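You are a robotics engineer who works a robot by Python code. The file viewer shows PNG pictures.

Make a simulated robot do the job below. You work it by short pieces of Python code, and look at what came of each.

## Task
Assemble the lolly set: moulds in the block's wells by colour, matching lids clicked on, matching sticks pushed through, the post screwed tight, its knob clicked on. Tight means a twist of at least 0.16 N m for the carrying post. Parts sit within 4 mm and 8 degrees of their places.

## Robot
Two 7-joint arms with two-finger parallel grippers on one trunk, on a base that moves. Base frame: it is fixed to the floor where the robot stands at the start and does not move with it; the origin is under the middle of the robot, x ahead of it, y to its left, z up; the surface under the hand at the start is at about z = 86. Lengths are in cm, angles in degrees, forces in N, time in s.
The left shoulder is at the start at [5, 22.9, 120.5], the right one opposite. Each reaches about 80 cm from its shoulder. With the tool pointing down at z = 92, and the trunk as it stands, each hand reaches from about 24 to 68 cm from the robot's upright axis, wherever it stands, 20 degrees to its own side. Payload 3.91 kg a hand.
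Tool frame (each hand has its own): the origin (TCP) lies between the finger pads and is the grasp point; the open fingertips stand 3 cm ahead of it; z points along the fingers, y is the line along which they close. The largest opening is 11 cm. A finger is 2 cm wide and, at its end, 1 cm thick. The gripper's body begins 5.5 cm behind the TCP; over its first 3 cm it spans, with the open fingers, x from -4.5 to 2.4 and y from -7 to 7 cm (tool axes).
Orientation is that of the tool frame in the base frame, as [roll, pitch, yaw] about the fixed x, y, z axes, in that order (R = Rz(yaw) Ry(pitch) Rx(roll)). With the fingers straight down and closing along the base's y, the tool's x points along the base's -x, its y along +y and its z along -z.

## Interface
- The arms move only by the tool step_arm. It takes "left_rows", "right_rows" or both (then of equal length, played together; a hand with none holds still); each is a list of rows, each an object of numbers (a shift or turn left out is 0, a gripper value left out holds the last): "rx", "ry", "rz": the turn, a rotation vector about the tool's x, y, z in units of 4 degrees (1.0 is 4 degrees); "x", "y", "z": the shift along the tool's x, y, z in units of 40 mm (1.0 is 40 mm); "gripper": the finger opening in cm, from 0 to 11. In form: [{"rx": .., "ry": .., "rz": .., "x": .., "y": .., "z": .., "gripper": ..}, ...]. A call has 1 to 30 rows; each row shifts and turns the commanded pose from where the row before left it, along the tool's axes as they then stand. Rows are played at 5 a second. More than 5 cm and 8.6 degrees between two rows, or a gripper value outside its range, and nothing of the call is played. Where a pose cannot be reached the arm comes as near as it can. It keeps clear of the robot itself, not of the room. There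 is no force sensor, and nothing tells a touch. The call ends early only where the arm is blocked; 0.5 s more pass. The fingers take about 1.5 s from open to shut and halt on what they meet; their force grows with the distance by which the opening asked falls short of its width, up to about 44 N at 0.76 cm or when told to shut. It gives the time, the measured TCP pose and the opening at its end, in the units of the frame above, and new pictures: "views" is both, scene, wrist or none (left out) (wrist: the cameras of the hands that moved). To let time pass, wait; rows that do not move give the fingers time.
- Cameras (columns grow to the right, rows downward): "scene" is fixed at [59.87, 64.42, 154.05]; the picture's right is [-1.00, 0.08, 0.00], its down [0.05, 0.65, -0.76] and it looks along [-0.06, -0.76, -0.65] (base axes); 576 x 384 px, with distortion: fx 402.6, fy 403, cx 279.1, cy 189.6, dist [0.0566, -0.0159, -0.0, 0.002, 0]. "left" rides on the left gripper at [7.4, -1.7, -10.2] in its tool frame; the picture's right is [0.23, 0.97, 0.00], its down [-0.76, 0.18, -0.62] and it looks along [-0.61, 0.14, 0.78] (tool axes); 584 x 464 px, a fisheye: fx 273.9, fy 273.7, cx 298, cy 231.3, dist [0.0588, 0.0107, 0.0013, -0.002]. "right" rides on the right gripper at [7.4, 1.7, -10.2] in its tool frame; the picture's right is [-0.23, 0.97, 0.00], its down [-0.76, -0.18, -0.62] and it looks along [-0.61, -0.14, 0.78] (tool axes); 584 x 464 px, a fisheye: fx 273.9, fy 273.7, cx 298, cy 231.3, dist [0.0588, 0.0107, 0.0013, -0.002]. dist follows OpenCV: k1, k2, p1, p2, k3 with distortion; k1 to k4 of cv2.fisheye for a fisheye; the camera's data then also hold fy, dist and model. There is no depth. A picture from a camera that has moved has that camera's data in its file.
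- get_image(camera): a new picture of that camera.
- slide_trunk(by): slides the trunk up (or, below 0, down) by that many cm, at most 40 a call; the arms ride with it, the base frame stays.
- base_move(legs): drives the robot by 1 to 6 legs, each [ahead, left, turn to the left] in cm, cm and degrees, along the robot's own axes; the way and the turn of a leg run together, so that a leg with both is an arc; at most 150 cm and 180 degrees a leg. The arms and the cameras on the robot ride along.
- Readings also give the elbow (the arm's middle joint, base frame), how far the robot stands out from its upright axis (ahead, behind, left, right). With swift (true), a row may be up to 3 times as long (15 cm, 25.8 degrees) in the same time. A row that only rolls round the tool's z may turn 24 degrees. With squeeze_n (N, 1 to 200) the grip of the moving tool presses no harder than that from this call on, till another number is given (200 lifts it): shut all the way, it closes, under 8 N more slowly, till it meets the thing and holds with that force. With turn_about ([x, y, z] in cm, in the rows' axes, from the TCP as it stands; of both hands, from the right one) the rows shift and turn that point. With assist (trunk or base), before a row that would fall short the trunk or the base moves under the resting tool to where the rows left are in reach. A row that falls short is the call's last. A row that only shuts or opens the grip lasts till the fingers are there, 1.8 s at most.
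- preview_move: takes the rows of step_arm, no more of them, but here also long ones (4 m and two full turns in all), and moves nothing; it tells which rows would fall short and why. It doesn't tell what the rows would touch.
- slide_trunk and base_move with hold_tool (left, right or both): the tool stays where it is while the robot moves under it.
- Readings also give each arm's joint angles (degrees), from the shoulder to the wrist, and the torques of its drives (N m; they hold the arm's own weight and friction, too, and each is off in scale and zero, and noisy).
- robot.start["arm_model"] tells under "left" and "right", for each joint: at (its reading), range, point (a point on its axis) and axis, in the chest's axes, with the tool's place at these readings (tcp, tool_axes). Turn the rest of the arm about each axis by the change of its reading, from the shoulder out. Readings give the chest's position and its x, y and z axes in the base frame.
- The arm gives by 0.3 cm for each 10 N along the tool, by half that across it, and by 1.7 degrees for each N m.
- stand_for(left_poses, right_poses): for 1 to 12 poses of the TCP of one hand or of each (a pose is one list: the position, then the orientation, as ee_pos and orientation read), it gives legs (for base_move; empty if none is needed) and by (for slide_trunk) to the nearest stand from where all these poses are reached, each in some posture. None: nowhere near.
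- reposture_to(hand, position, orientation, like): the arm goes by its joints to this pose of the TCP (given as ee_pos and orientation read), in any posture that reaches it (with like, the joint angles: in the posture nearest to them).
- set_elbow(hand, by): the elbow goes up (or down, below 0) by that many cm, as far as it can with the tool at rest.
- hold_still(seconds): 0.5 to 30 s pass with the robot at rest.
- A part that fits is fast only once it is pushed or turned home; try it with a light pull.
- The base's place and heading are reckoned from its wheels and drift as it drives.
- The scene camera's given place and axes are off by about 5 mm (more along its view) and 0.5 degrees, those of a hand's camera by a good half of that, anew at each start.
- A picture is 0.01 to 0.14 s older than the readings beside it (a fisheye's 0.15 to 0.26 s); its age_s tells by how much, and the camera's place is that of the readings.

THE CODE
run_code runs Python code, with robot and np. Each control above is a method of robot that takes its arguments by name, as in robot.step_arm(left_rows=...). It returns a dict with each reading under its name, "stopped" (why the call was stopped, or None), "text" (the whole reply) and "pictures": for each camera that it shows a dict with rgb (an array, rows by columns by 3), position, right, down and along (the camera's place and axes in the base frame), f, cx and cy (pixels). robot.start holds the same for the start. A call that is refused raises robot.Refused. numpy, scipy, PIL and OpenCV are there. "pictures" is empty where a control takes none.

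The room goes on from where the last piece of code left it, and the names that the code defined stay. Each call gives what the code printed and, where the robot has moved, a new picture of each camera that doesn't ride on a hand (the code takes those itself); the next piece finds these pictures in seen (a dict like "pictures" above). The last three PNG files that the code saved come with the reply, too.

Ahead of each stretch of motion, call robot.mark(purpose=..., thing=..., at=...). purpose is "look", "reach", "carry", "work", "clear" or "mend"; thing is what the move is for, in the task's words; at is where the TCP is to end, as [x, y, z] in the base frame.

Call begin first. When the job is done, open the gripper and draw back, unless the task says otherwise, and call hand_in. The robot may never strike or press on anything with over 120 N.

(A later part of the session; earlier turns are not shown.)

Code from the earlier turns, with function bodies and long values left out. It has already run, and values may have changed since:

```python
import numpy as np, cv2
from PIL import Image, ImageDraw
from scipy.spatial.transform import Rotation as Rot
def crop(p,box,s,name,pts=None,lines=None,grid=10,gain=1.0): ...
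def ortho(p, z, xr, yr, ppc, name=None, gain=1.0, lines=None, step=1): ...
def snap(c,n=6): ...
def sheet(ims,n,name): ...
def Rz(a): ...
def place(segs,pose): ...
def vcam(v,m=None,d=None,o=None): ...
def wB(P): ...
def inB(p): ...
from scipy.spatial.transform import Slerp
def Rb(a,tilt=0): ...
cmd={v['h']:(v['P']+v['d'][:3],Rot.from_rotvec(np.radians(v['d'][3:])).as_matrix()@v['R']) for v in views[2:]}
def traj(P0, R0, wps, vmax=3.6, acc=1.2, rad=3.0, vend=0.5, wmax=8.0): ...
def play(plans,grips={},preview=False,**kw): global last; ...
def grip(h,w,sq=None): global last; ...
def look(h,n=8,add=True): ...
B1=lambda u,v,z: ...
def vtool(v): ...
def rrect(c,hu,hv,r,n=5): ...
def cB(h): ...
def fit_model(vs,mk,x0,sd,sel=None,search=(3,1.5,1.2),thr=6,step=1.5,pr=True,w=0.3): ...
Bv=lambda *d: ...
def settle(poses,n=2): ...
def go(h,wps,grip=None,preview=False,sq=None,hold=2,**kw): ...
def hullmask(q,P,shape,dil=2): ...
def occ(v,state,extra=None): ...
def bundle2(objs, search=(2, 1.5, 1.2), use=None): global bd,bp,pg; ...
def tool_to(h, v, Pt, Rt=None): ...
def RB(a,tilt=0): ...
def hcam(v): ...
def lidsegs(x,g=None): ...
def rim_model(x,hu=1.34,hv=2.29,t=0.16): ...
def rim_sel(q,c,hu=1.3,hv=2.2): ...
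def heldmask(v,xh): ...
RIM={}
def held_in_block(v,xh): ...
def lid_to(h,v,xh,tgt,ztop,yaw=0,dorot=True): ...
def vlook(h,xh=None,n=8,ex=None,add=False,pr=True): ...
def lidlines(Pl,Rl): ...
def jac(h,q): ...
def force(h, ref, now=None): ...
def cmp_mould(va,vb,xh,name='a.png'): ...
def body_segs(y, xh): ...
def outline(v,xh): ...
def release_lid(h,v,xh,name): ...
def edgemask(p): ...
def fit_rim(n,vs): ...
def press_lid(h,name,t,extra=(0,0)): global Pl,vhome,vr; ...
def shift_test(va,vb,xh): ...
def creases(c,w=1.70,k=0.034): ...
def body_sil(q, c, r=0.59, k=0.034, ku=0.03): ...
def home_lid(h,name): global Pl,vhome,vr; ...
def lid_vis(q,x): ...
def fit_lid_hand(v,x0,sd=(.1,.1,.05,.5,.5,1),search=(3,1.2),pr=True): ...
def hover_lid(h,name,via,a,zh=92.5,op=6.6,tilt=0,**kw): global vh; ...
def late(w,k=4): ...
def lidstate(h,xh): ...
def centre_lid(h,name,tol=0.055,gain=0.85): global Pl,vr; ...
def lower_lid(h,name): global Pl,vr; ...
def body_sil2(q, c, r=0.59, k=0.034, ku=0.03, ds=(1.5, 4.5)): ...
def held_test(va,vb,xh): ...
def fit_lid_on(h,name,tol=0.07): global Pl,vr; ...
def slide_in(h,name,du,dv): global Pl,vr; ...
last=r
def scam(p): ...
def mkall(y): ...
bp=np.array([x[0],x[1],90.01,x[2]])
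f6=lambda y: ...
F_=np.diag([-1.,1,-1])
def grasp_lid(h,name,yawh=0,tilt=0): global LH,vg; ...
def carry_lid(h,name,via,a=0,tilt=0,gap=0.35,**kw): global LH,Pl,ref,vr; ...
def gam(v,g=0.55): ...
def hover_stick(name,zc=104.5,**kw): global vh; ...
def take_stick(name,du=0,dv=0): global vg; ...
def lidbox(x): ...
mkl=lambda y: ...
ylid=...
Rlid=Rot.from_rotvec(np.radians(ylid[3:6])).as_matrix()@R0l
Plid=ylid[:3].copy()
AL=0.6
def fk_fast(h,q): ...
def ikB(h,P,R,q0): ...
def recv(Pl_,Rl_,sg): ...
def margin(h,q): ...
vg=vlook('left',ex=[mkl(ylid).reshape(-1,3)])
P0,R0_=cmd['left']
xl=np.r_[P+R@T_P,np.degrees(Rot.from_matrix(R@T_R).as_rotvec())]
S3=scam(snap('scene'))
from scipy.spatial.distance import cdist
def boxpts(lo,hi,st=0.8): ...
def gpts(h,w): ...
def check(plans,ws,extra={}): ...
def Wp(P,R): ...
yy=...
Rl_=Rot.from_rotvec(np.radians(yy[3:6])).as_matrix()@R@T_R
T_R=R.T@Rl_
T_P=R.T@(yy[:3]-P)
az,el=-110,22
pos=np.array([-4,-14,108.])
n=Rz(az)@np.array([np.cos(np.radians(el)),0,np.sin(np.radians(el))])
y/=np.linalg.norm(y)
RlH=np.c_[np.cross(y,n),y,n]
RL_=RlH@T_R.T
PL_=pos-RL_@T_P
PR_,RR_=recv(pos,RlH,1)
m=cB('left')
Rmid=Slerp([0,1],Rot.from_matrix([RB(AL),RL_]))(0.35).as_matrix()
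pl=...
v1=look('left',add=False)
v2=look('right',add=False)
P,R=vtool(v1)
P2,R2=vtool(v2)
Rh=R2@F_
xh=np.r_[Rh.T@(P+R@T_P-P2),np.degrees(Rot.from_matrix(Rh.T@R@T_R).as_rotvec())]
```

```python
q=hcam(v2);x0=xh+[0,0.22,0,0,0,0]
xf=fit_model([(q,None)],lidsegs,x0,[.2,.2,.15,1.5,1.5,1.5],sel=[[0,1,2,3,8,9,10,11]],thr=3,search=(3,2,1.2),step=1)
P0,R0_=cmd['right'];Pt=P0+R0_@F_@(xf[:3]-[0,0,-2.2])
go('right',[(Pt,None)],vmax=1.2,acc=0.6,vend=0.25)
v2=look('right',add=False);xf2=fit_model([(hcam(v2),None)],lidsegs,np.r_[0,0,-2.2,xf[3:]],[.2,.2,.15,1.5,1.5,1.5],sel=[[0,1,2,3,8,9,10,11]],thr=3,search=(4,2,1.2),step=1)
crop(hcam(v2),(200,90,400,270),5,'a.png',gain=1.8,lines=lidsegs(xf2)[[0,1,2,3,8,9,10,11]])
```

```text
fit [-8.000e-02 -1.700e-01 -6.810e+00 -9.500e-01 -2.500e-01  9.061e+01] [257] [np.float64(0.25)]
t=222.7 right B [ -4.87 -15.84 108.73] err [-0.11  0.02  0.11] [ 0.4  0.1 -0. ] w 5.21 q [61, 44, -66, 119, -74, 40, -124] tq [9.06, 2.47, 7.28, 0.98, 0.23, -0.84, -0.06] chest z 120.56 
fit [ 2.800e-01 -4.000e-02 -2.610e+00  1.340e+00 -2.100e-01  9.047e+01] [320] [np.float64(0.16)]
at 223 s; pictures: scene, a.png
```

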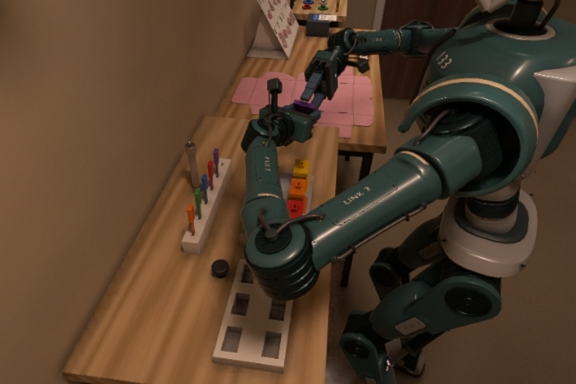

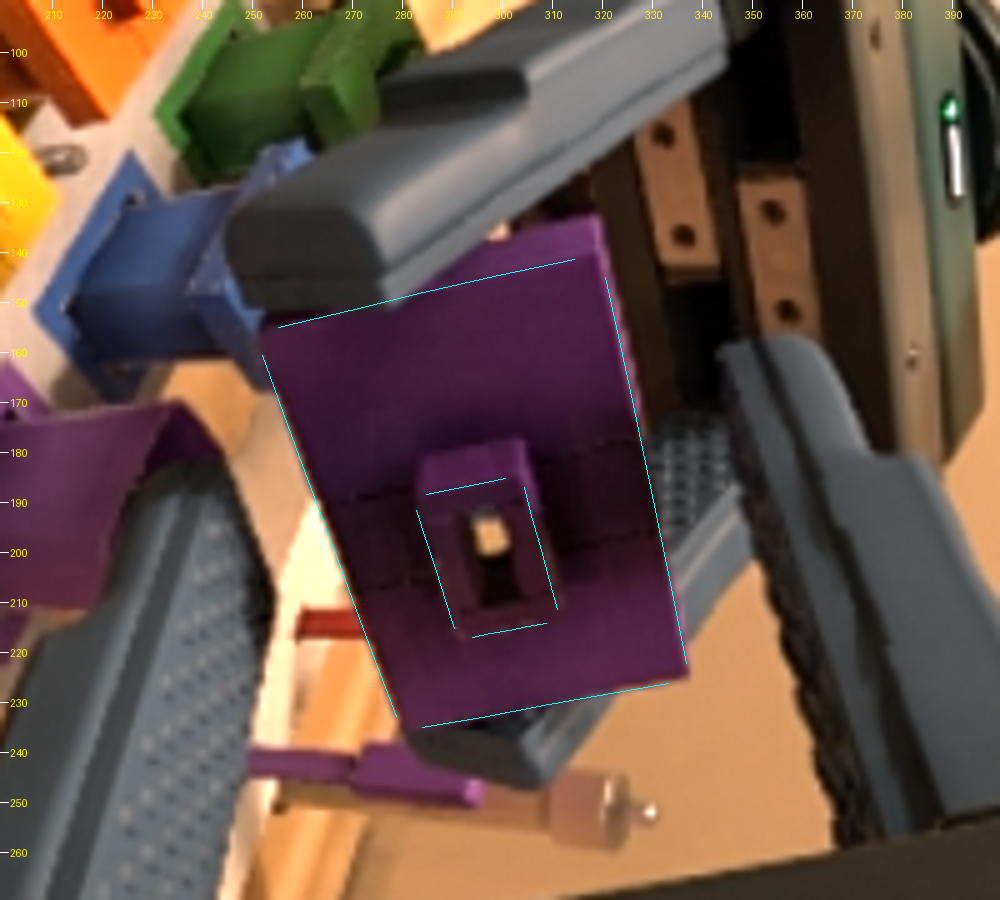

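```python
P0,R0_=cmd['right']
go('right',[(P0+R0_@F_@np.array([0.25,-0.04,-0.45]),None)],vmax=0.4,acc=0.3,vend=0.15,hold=0)
grip('right',0,sq=35)
assert 3.2<last['right_width']<3.7
grip('left',7.0)
v2=look('right',add=False);LH=fit_model([(hcam(v2),None)],lidsegs,np.r_[0,0,-2.2,0,0,90],[.2,.1,.15,1.5,1.5,1],sel=[[0,1,2,3,8,9,10,11]],thr=3,search=(4,2,1.2),step=1)
crop(hcam(v2),(200,90,400,270),5,'a.png',gain=1.8,lines=lidsegs(LH)[[0,1,2,3,8,9,10,11]])
```

```text
t=223.7 right B [ -4.42 -15.33 108.56] err [-0.04  0.23  0.14] [ 0.3 -0.  -0.2] w 5.21 q [61, 43, -66, 118, -74, 40, -124] tq [9.64, 0.94, 7.21, 0.35, 0.27, -0.76, -0.08] chest z 120.56 
t=225.0 right B [ -4.41 -15.35 108.55] err [-0.03  0.22  0.13] [ 0.2  0.  -0. ] w 3.44 q [61, 43, -66, 118, -75, 40, -124] tq [10.62, 0.54, 7.49, 1.09, 0.3, -1.17, -0.02] chest z 120.56 
t=225.6 left B [ -3.07 -11.4  107.45] err [-0.04  0.03 -0.2 ] [0.1 0.1 0. ] w 7.02 q [61, 59, -73, 119, -38, 34, -73] tq [9.44, 2.44, 6.13, 1.67, 0.55, -0.27, -0.09] chest z 120.56 
fit [-8.000e-02  2.000e-02 -2.070e+00 -1.500e+00  2.880e+00  8.986e+01] [300] [np.float64(0.25)]
at 226 s; pictures: scene, a.png
```

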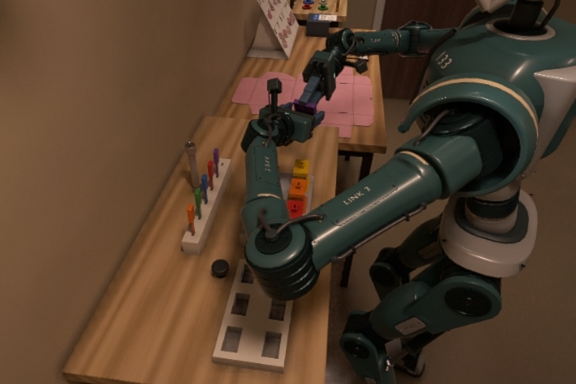

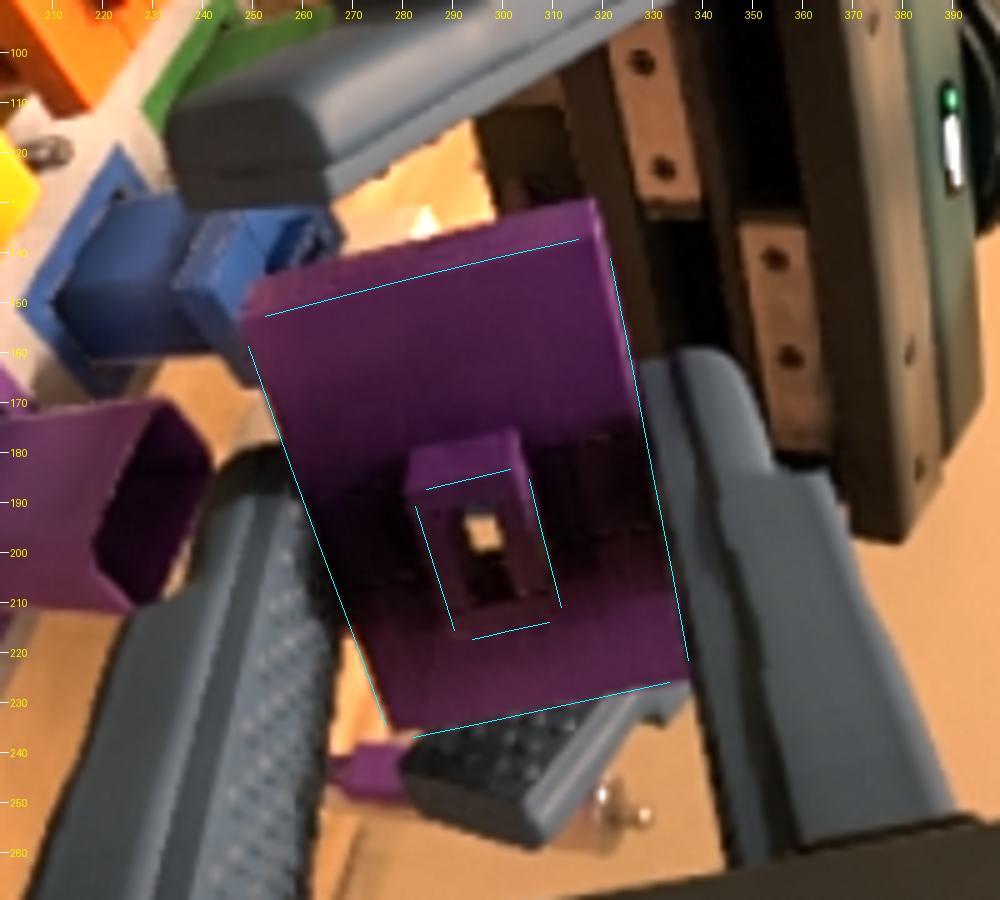

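```python
LH=np.r_[-0.03,0,-2.13,0,0,90];RIM['purple']=(4.22,-7.5)
P0,R0_=cmd['left'];zL=R0_[:,2]
pL=traj(P0,R0_,[(P0-zL*6,None),(B1(-3,11,110),None)],vmax=3.0)
pR=[cmd['right']]*3+traj(*cmd['right'],[(B1(2.5,-10,104.5),Rb(-90)),(B1(4.22,-7.5,103.5),None),(B1(4.22,-7.5,101.8),None)],vmax=2.6,wmax=7,vend=0.3,rad=1.5)
pl={'left':settle(pL),'right':settle(pR)}
check(pl,{'left':7,'right':3.45});play(dict(pl),preview=True)
```

```text
rows 23 lowest {'left': 104.8, 'right': 98.8} hands apart 2.39
23 every row is in reach
at 226 s; pictures: scene
```

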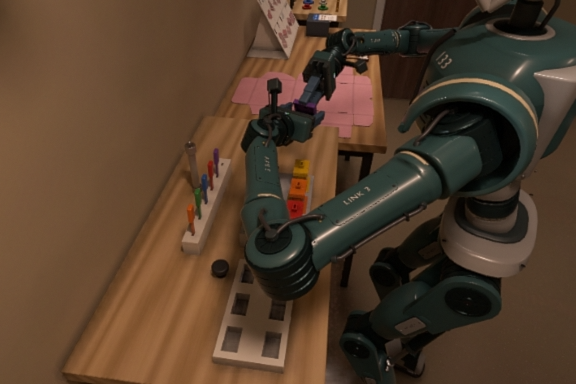

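```python
robot.mark(purpose='mend',thing='purple lid',at=B1(4.2,-7.5,97.5).round(1).tolist())
play(pl);ref=last
v=look('right',add=False);LH=fit_lid_hand(v,LH,(.1,.1,.1,1,1,1))
vr,Pl=lidstate('right',LH);vl=vlook('left')
QR=inB(vcam(vr));QL=inB(vcam(vl))
crop(QR,(150,40,400,260),4,'a.png',gain=1.8)
sheet([ortho(q,95.1,(2.2,6.2),(-10.5,-4.5),90,'im',gain=1.8,lines=[rrect((4.2,-7.5,95.1),1.34,2.29,.6)]) for q in(QR,QL)],2,'b.png')
crop(QL,(100,0,500,260),3,'c.png',gain=1.5,grid=20)
```

```text
t=230.3 left B [ -2.9   11.11 109.77] err [ 0.1   0.11 -0.23] [0.1 0.1 0. ] w 7.02 q [47, 99, -64, 118, -8, 66, -105] tq [4.32, 6.89, 5.41, 0.05, 0.9, 0.24, -0.04] chest z 120.09 
t=230.3 right B [  4.21  -7.44 101.99] err [-0.01  0.06  0.19] [ 0.3 -0.  -0. ] w 3.46 q [91, -7, -90, 70, -89, 90, -33] tq [12.15, 1.0, 6.96, -0.91, 0.03, 0.03, -0.06] chest z 120.09 
fit [-9.000e-02 -3.000e-02 -2.150e+00  8.400e-01 -3.300e-01  9.054e+01] [375] [np.float64(0.15)]
fit [-9.000e-02 -3.000e-02 -2.150e+00  8.600e-01 -3.500e-01  9.054e+01] [374] [np.float64(0.15)]
lid [ 4.25 -7.39 99.92] [ 0.46 -0.79  0.42] tool-cmd [0.06 0.01 0.26] pnp d [ 0.04  0.01  0.06 -0.13 -0.06 -0.05] F [0. 0. 0.]
pnp n 25 mad 0.31 d [ 0.05 -0.01 -0.01 -0.01 -0.04  0.03] tool [ -2.93  11.14 109.81] vs cmd [ 0.07  0.14 -0.19] [ 0.08  0.09 -0.01]
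at 230 s; pictures: scene, a.png, b.png, c.png
```

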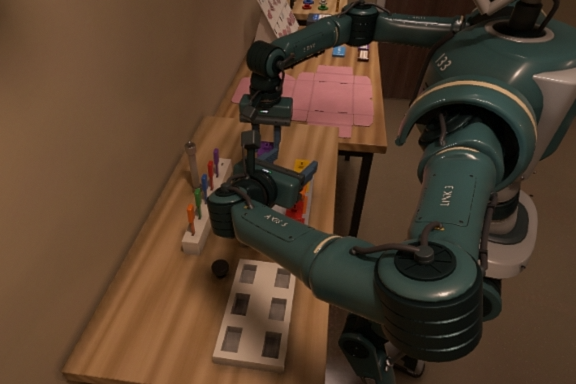

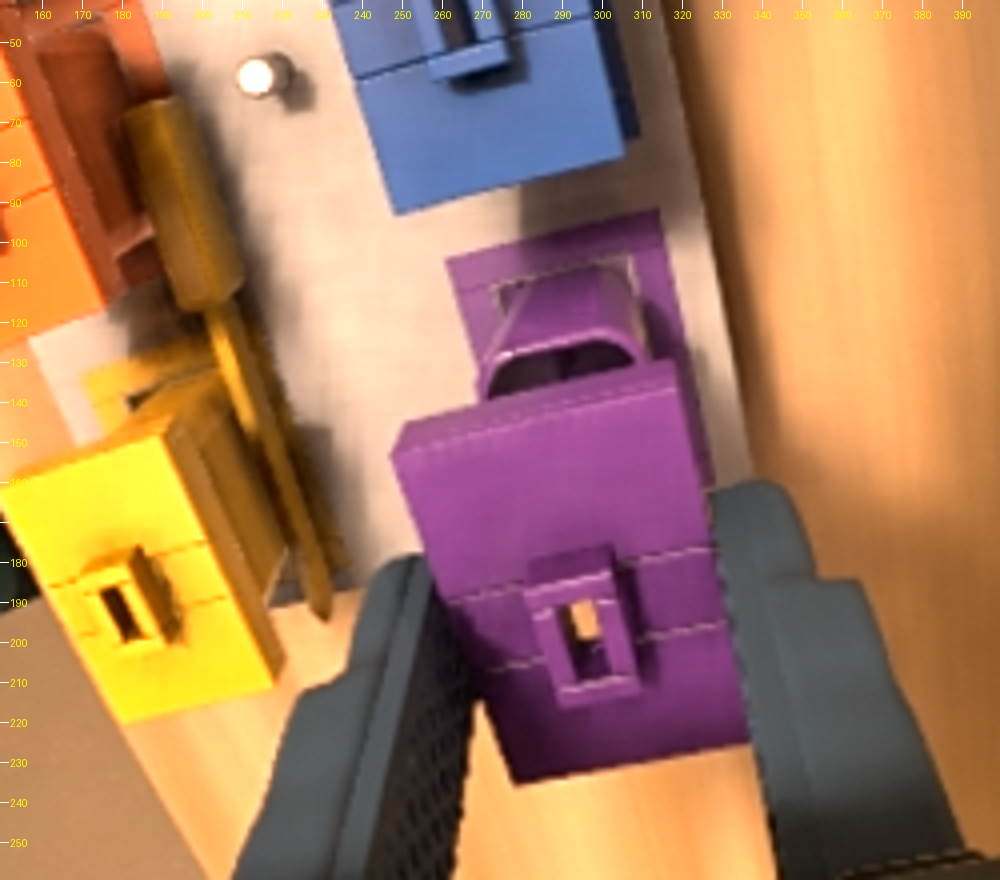

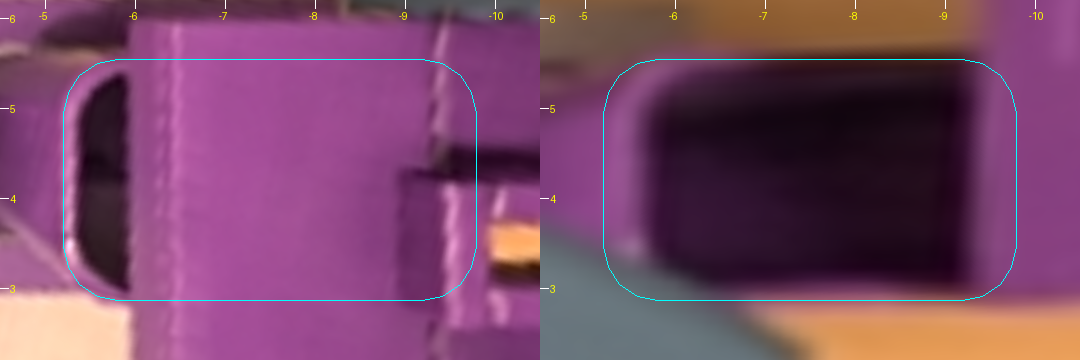

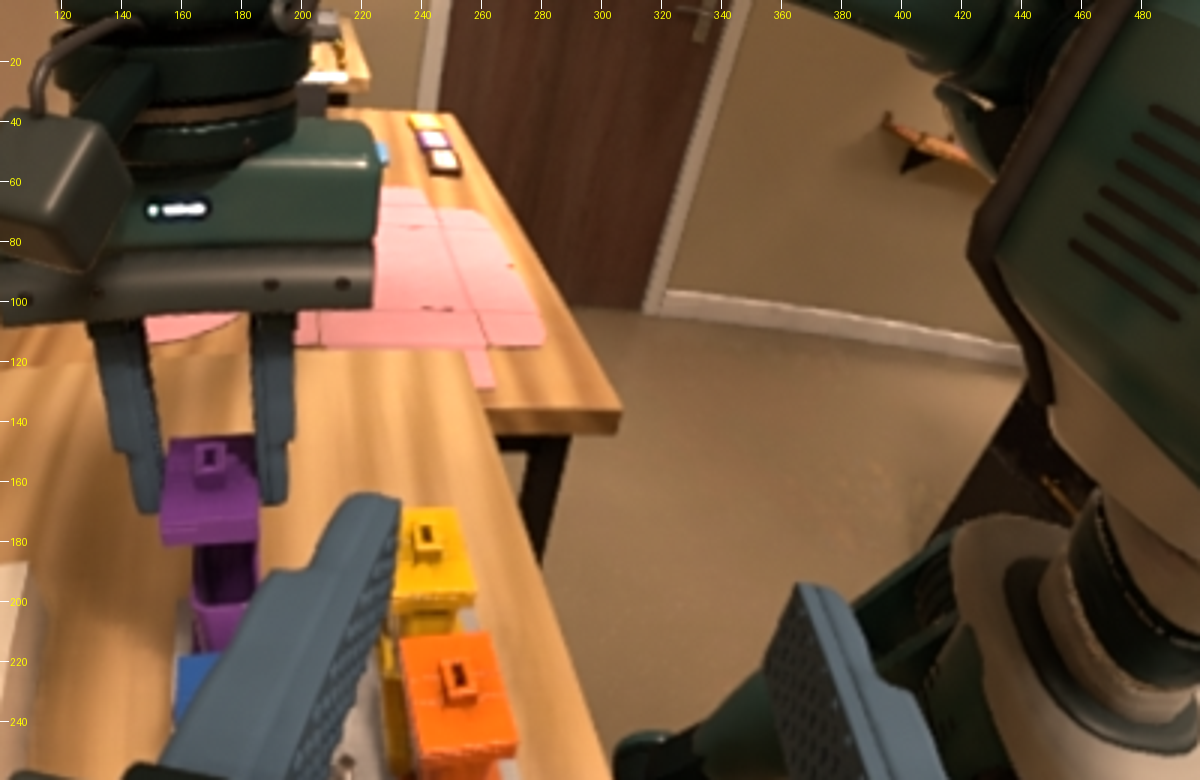

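```python
RIM['purple']=(4.19,-7.5);vstick=vr
LH=np.r_[-0.09,-0.02,-2.15,0.5,-0.2,90.3];Pl,Rl=held_in_block(vr,LH)
e=np.array(RIM['purple'])-Pl[:2];P0,R0_=cmd['right']
go('right',[(P0+Bv(e[0],e[1],96.5-Pl[2]),None)],vmax=1.2,acc=0.6,vend=0.2);ref=last
vr,Pl=lidstate('right',LH);vstick2=vr
print(fit_lid_on('right','purple'))
```

```text
t=231.8 right B [ 4.11 -7.51 98.7 ] err [-0.05  0.1   0.31] [ 0.3 -0.  -0. ] w 3.46 q [88, -7, -92, 70, -91, 87, -33] tq [12.12, 0.34, 7.16, -0.94, 0.07, 0.07, -0.09] chest z 120.09 
fit [-9.000e-02 -2.000e-02 -2.150e+00  6.400e-01 -4.000e-02  9.044e+01] [373] [np.float64(0.17)]
lid [ 4.15 -7.42 96.39] [ 0.48 -0.57  0.19] tool-cmd [0.02 0.09 0.15] pnp d [-0.04  0.01 -0.16 -0.05 -0.13 -0.06] F [0. 0. 0.]
t=232.7 right B [ 4.12 -7.63 98.4 ] err [-0.06  0.04  0.15] [ 0.3 -0.  -0. ] w 3.46 q [88, -7, -92, 70, -91, 87, -33] tq [12.44, -0.52, 6.89, -0.75, -0.02, 0.06, -0.04] chest z 120.09 
fit [-8.000e-02 -3.000e-02 -2.150e+00  5.700e-01 -3.000e-02  9.042e+01] [368] [np.float64(0.17)]
lid [ 4.17 -7.54 96.31] [ 0.44 -0.61  0.19] tool-cmd [0.01 0.03 0.21] pnp d [ 0.04  0.03  0.01 -0.05 -0.15 -0.07] F [-0.  -0.3  0.5]
t=234.2 right B [ 4.13 -7.54 98.07] err [-0.06  0.1   0.58] [ 1.  -0.1 -0. ] w 3.46 q [87, -7, -92, 70, -92, 87, -33] tq [9.18, 0.26, 3.58, -1.04, -0.24, 0.36, -0.03] chest z 120.28 
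fit [-9.000e-02 -2.000e-02 -2.150e+00  6.300e-01 -8.000e-02  9.044e+01] [372] [np.float64(0.17)]
lid [ 4.21 -7.56 96.03] [ 1.12 -0.66  0.2 ] tool-cmd [ 0.04 -0.04  0.69] pnp d [ 0.06 -0.08 -0.   -0.03 -0.15 -0.02] F [ 0.   1.4 10.1]
on rim
at 234 s; pictures: scene
```

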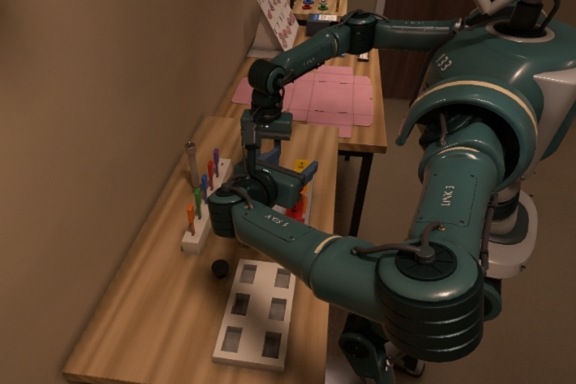

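```python
print(slide_in('right','purple',0.0,0.11))
```

```text
t=236.1 right B [ 4.08 -7.54 98.33] err [-0.11 -0.01  0.75] [-0.  -0.3 -0. ] w 3.46 q [88, -8, -92, 70, -92, 87, -33] tq [9.12, -1.82, 5.07, -0.86, 0.25, -0.51, -0.06] chest z 120.27 
fit [-1.000e-01 -2.000e-02 -2.140e+00  7.000e-01  1.300e-01  9.043e+01] [375] [np.float64(0.17)]
lid [ 4.16 -7.47 96.08] [ 0.15 -1.15  0.09] tool-cmd [-0.04 -0.03  0.65] pnp d [ 0.05  0.01 -0.06 -0.06 -0.4  -0.05] F [-1.1 -3.3  8.9]
on rim
at 236 s; pictures: scene
```

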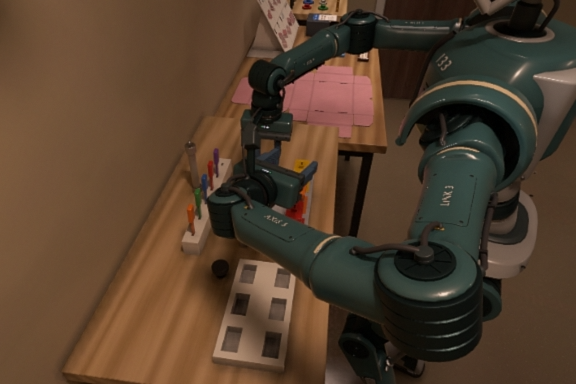

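```python
print(slide_in('right','purple',0.07,-0.04))
```

```text
t=238.0 right B [ 4.07 -7.51 98.36] err [-0.18  0.06  0.73] [-0.2  0.  -0. ] w 3.46 q [88, -8, -92, 69, -92, 87, -33] tq [8.96, 0.17, 4.57, -0.97, -0.03, -0.48, -0.06] chest z 120.28 
fit [-9.000e-02 -2.000e-02 -2.140e+00  7.000e-01 -6.000e-02  9.045e+01] [375] [np.float64(0.15)]
lid [ 4.16 -7.44 96.1 ] [ 0.12 -0.67  0.2 ] tool-cmd [-0.09  0.05  0.62] pnp d [ 0.01 -0.01 -0.09  0.05 -0.21 -0.02] F [-1.9 -1.9  9.9]
on rim
at 238 s; pictures: scene
```

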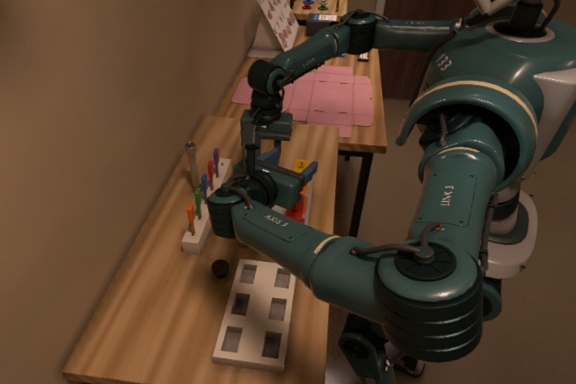

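```python
def feel_in(h,name,du,dv,free=0.18,keep=0.22,n=6):
    global vr,Pl
    P0,R0_=cmd[h];defl=vtool(vr)[0][2]-cB(h)[2]-free;up=defl-keep
    ps=[(0,0,up)]+[(du*k/n,dv*k/n,up) for k in range(1,n+1)]
    play({h:settle([(P0+Bv(*p_),R0_) for p_ in ps])});vr,Pl=lidstate(h,LH)
feel_in('right','purple',0.05,-0.22)
```

```text
t=239.9 right B [ 4.22 -7.56 98.33] err [-0.09  0.23  0.48] [ 0.   0.2 -0.1] w 3.46 q [88, -8, -92, 69, -91, 87, -34] tq [10.48, 0.03, 5.26, -0.72, -0.18, -0.39, -0.09] chest z 120.27 
fit [-9.000e-02 -2.000e-02 -2.130e+00  6.700e-01 -9.000e-02  9.043e+01] [372] [np.float64(0.15)]
lid [ 4.28 -7.61 96.13] [ 0.28 -0.57  0.11] tool-cmd [-0.01  0.09  0.43] pnp d [ 0.02 -0.05 -0.09  0.02 -0.36  0.02] F [-1.8 -1.4  6.9]
at 240 s; pictures: scene
```

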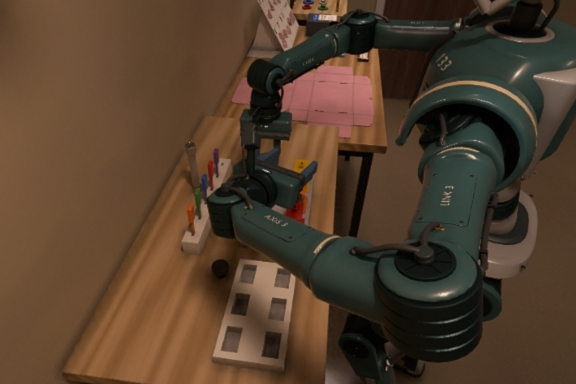

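```python
vl=look('left',add=False);q=inB(vcam(vr));c=(4.19,-7.5,95.1)
cr=place([[(su*(0.75-.03*1.5),2.29-.034*1.5,-1.5),(su*(0.75-.03*4.5),2.29-.034*4.5,-4.5)] for su in(-1,1)],(*c,0))
q0=inB(vcam(vstick2))
sheet([crop(qq,(245,95,330,160),7,None,gain=1.8,lines=cr) for qq in(q0,q)]+[crop(inB(vcam(v_)),(140,150,225,235),7,None,gain=1.8) for v_ in(vl,)],2,'a.png')
```

```text
at 240 s; pictures: a.png
```

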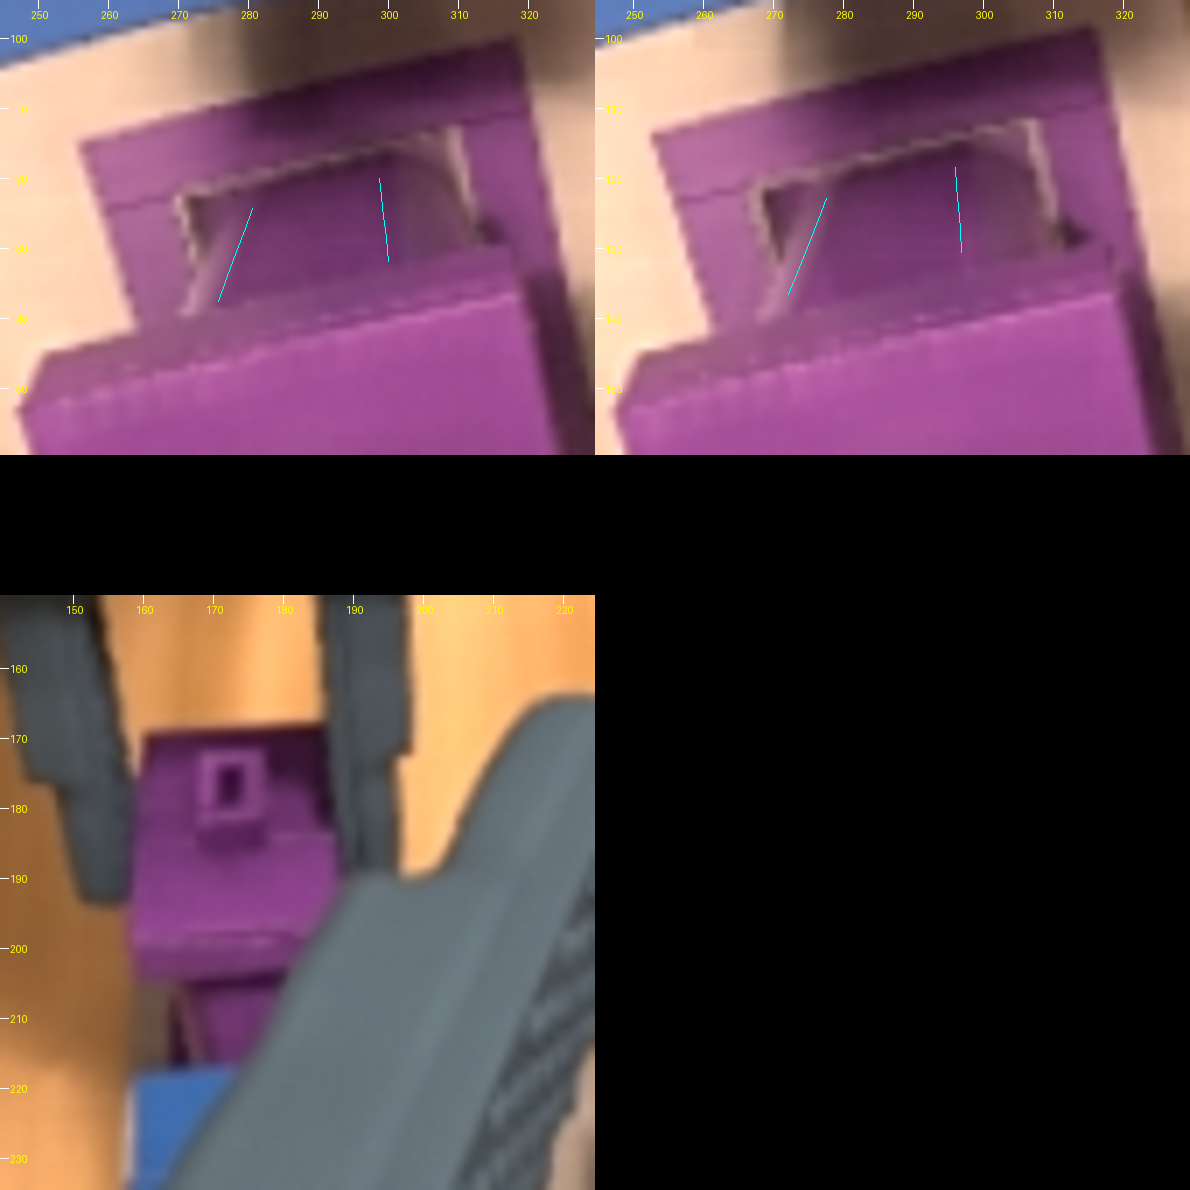

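```python
P0,R0_=cmd['right'];RIM['purple']=(4.2,-7.51)
go('right',[(P0+Bv(-0.02,0.05,0.35),None),(P0+Bv(-0.08,0.19,0.42),None)],vmax=0.3,acc=0.3,vend=0.1,rad=0.05)
vr,Pl=lidstate('right',LH)
q=inB(vcam(vr));crop(q,(245,95,330,160),9,'a.png',gain=1.8,lines=cr)
```

```text
t=241.0 right B [ 4.13 -7.54 98.44] err [-0.1   0.06  0.17] [ 0.3 -0.1 -0. ] w 3.46 q [88, -7, -92, 70, -91, 87, -33] tq [12.42, 0.02, 7.0, -0.59, 0.07, 0.07, -0.07] chest z 120.16 
fit [-9.000e-02 -2.000e-02 -2.150e+00  5.400e-01 -1.500e-01  9.043e+01] [373] [np.float64(0.16)]
lid [ 4.15 -7.48 96.29] [ 0.44 -0.58  0.21] tool-cmd [-0.06  0.03  0.18] pnp d [-0.02  0.02 -0.03 -0.06 -0.07 -0.08] F [ 0.4 -0.2  0.1]
at 241 s; pictures: scene, a.png
```

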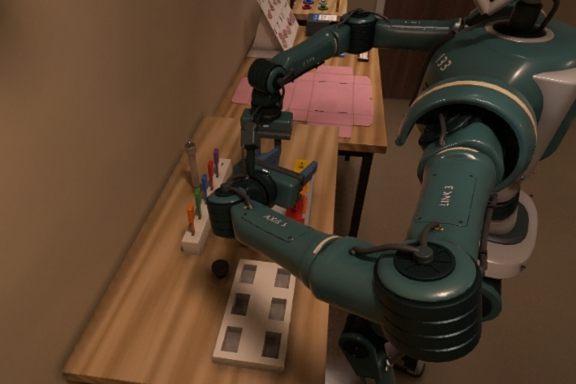

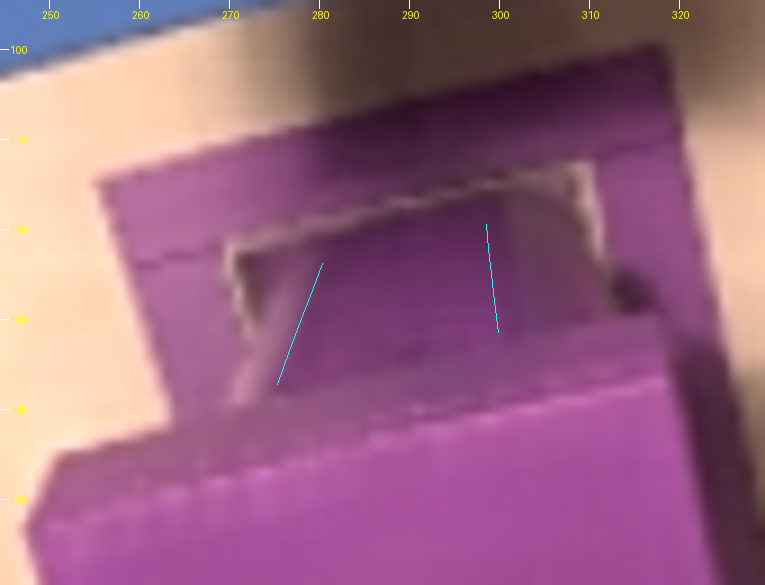

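```python
P0,R0_=cmd['right'];k=[(P0+Bv(0.08,-0.02,0),R0_)]*2
play({'right':settle(k+traj(*k[0],[(P0+Bv(0.08,-0.02,-0.7),None)],vmax=0.3,acc=0.3,vend=0.15))})
vr,Pl=lidstate('right',LH)
```

```text
t=242.7 right B [ 4.31 -7.56 97.81] err [0.   0.06 0.24] [ 0.3 -0.1 -0. ] w 3.46 q [87, -8, -93, 69, -92, 87, -33] tq [11.72, 0.46, 7.06, -0.75, -0.04, 0.1, -0.02] chest z 120.16 
fit [-9.00e-02 -2.00e-02 -2.14e+00  5.30e-01  2.00e-02  9.04e+01] [374] [np.float64(0.15)]
lid [ 4.3  -7.48 95.63] [ 0.5  -0.8   0.21] tool-cmd [-0.    0.04  0.21] pnp d [-0.    0.02 -0.05 -0.02 -0.33 -0.1 ] F [-0.   0.1  0.5]
at 243 s; pictures: scene
```

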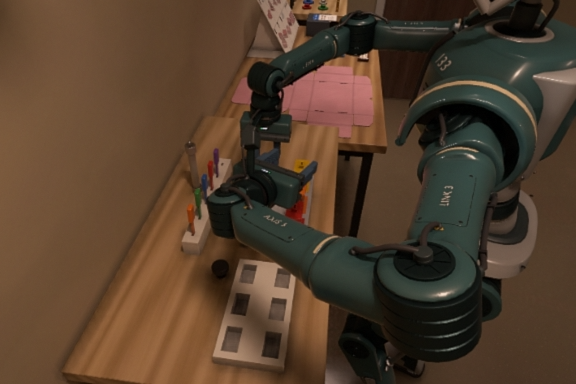

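```python
robot.mark(purpose='work',thing='purple lid',at=B1(4.2,-7.5,97.5).round(1).tolist())
P0,R0_=cmd['right'];go('right',[(P0+Bv(-0.06,0,-1.45),None)],vmax=0.3,acc=0.25,vend=0.15)
vr,Pl=lidstate('right',LH);vhome=vr
P0,R0_=cmd['right'];go('right',[(P0+Bv(0,0,2.35),None)],vmax=0.5,acc=0.3,vend=0.2)
vr,Pl=lidstate('right',LH);cmp_mould(vhome,vr,LH);held_test(vhome,vr,LH)
Q1=inB(vcam(vstick));Q2=inB(vcam(vhome))
sheet([crop(Q1,(170,55,250,205),6,None,gain=2),crop(Q2,(140,50,250,215),6,None,gain=2)],2,'b.png')
```

```text
t=244.4 right B [ 4.2 -7.6 97.4] err [-0.05  0.02  1.28] [ 0.2 -0.1  0.1] w 3.46 q [87, -8, -93, 69, -92, 86, -34] tq [4.34, 0.55, -0.94, -0.63, -0.2, -0.55, -0.03] chest z 120.14 
fit [-1.000e-01 -2.000e-02 -2.120e+00  4.500e-01  1.000e-02  9.032e+01] [372] [np.float64(0.16)]
lid [ 4.2  -7.47 95.33] [ 0.47 -0.9   0.23] tool-cmd [-0.05  0.05  1.37] pnp d [ 0.03  0.03 -0.01 -0.07 -0.32 -0.06] F [-2.3 -1.7 26.5]
t=246.1 right B [ 4.23 -7.61 98.67] err [-0.02  0.01  0.2 ] [ 0.4  0.2 -0. ] w 3.46 q [88, -7, -92, 69, -91, 87, -34] tq [12.51, -0.36, 7.49, -1.56, -0.24, -0.24, -0.04] chest z 120.16 
fit [-9.000e-02 -2.000e-02 -2.130e+00  3.800e-01 -1.400e-01  9.036e+01] [369] [np.float64(0.16)]
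lid [ 4.26 -7.54 96.41] [ 0.46 -0.4   0.2 ] tool-cmd [ 0.03 -0.02  0.09] pnp d [ 0.01 -0.04 -0.1  -0.07 -0.14 -0.05] F [-2.4 -0.8 -0.1]
[1.38, 1.29, 1.08, 0.7, -0.41, -0.7, -0.94, -1.21, -1.33]
[1.36, 1.14, 0.7, 0.61, 0.14, -0.57, -0.7, -0.94, -1.02, -1.21]
if left behind, shift [-0.06 -0.08 -1.08] and about 0.05 wider each side
at 246 s; pictures: scene, a.png, b.png
```

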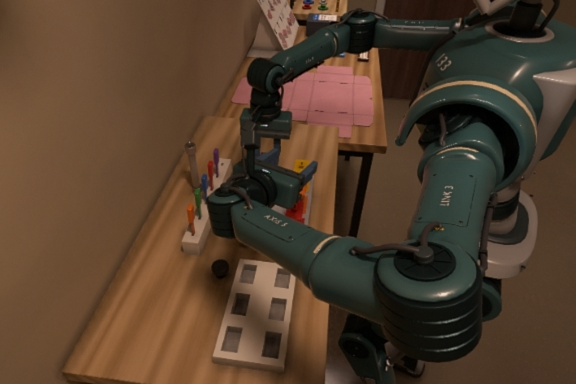

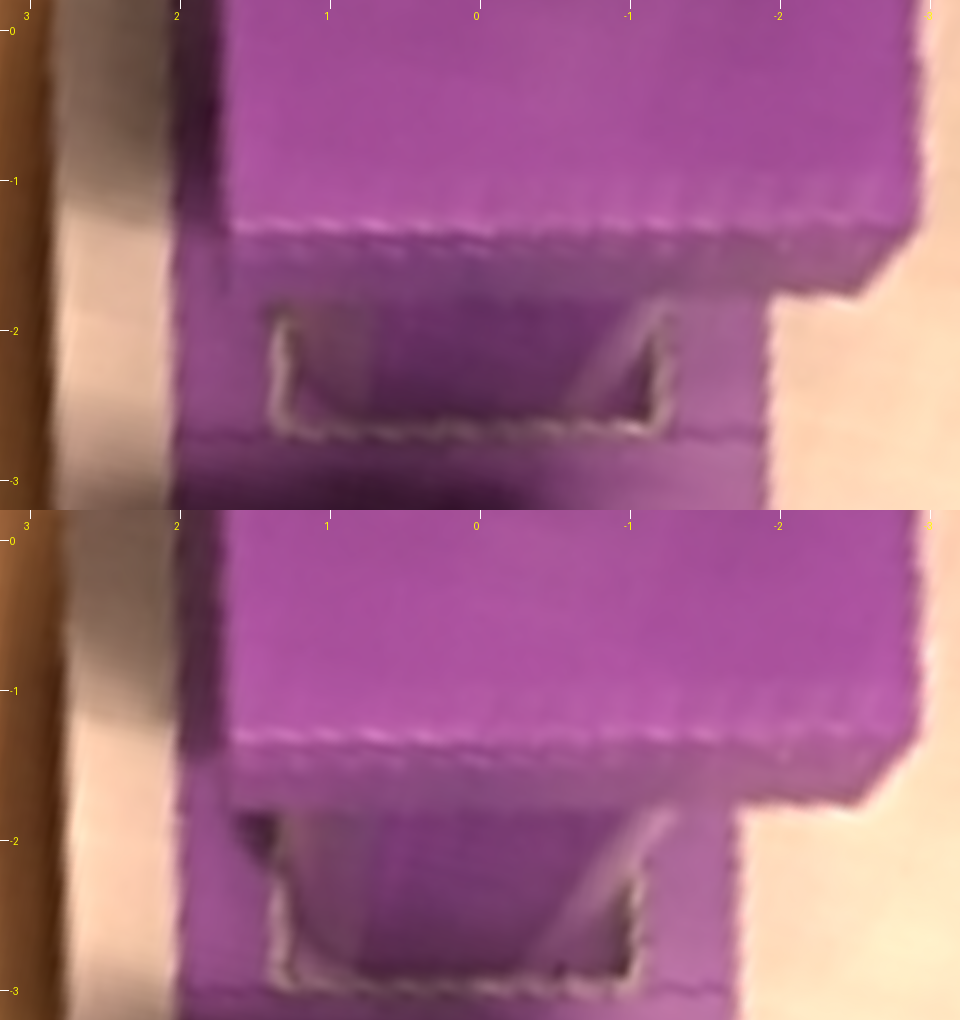

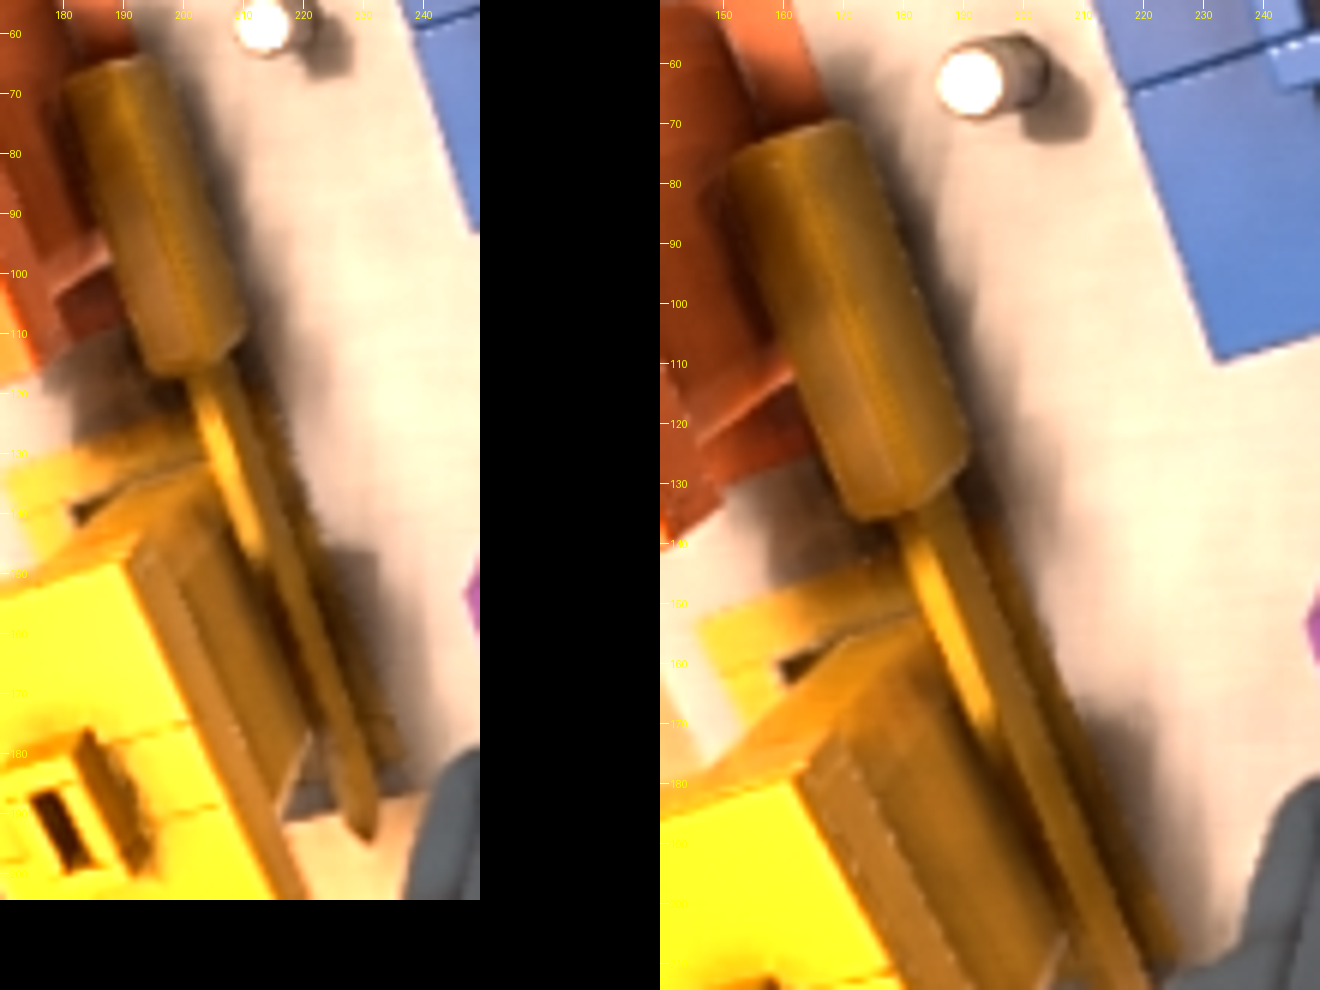

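```python
import inspect
print(cB('right'),cB('left'))
```

```text
[ 4.24879566 -7.62219892 98.46718837] [ -3.  11. 110.]
at 246 s; pictures: none, as the robot has not moved
```

```python
robot.mark(purpose='carry',thing='purple lid',at=B1(4.22,-7.5,97.3).round(1).tolist())
release_lid('right',vr,LH,'purple')
print(cB('right'))
vq=vlook('right')
Image.fromarray(vq['p']['rgb']).resize((1168,928)).save('a.png')
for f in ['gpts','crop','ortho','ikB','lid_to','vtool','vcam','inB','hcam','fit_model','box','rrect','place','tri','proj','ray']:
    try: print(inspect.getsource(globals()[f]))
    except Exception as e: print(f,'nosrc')
```

```text
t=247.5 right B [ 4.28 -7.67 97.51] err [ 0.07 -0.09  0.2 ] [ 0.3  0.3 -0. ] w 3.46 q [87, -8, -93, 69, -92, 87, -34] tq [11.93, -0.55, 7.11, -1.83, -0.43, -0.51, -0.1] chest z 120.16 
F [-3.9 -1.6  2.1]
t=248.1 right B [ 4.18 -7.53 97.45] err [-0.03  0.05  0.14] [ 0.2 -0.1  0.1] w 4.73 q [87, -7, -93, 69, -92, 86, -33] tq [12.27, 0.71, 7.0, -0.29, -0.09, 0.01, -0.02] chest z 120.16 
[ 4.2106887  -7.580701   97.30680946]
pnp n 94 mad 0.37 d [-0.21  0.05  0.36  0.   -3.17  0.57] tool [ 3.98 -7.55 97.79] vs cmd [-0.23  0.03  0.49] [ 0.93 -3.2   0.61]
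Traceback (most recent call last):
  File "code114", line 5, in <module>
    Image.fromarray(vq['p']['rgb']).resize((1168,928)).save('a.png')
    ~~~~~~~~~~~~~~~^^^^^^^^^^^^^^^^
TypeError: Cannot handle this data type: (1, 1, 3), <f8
at 248 s; pictures: scene
```

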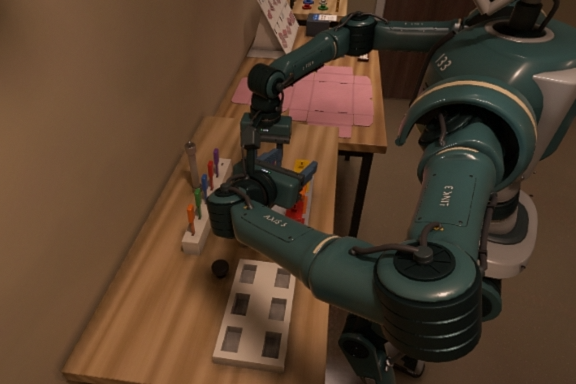

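```python
Image.fromarray(np.clip(vq['p']['rgb']*1.5,0,255).astype(np.uint8)).resize((1168,928)).save('a.png')
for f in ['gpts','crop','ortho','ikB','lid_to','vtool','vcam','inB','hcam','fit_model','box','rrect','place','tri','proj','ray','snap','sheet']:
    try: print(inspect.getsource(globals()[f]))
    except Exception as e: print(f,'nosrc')
```

```text
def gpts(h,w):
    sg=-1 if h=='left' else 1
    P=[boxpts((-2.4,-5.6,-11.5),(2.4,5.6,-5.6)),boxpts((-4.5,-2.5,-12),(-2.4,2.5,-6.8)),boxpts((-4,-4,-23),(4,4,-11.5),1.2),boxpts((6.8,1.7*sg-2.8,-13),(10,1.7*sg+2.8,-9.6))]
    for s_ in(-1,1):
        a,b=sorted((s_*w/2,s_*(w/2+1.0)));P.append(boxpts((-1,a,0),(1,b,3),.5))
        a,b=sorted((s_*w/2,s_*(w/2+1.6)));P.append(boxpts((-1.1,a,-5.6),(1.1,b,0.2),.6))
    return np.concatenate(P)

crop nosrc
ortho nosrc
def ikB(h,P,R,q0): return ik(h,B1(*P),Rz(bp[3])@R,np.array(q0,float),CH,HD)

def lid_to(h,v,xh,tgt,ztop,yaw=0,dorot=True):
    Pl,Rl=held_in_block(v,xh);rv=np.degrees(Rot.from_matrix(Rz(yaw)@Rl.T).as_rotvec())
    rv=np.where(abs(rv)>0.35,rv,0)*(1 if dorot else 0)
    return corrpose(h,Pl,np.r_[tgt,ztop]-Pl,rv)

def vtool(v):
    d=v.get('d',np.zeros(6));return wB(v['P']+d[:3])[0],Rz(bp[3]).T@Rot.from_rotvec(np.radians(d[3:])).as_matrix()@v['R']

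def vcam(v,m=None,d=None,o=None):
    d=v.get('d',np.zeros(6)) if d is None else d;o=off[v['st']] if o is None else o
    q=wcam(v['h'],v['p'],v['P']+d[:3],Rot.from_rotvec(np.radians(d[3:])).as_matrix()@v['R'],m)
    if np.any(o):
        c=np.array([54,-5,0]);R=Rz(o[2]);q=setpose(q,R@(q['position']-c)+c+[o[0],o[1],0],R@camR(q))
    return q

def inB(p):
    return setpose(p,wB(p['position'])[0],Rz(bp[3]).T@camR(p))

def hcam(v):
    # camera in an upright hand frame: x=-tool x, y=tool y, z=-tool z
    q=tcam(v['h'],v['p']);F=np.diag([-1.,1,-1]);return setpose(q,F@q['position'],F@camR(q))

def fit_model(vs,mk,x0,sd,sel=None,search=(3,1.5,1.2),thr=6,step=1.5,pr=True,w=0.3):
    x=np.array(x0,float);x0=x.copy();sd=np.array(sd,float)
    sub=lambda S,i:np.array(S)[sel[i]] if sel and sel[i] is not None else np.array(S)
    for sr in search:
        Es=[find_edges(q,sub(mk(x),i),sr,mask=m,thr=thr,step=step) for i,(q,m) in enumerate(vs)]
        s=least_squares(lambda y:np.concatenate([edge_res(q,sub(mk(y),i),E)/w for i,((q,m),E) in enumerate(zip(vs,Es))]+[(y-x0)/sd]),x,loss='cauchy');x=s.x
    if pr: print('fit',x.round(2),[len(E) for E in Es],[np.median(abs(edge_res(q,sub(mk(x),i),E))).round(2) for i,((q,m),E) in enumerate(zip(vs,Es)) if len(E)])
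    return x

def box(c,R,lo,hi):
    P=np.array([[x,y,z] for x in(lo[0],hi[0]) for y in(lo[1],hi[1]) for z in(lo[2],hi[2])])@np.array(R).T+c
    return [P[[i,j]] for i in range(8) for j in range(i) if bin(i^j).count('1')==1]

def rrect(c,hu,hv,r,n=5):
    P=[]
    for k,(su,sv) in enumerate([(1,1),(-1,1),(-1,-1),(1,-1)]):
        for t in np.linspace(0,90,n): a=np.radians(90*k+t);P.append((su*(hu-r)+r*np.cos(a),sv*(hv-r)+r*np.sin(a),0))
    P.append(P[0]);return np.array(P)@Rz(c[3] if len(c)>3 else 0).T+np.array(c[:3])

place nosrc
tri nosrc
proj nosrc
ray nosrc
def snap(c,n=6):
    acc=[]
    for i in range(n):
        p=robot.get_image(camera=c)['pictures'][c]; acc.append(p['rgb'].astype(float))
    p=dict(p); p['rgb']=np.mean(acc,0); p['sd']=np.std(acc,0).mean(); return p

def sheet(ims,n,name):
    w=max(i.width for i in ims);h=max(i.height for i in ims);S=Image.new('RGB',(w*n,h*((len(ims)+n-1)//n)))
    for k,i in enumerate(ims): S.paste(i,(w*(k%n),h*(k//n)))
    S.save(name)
at 248 s; pictures: a.png
```

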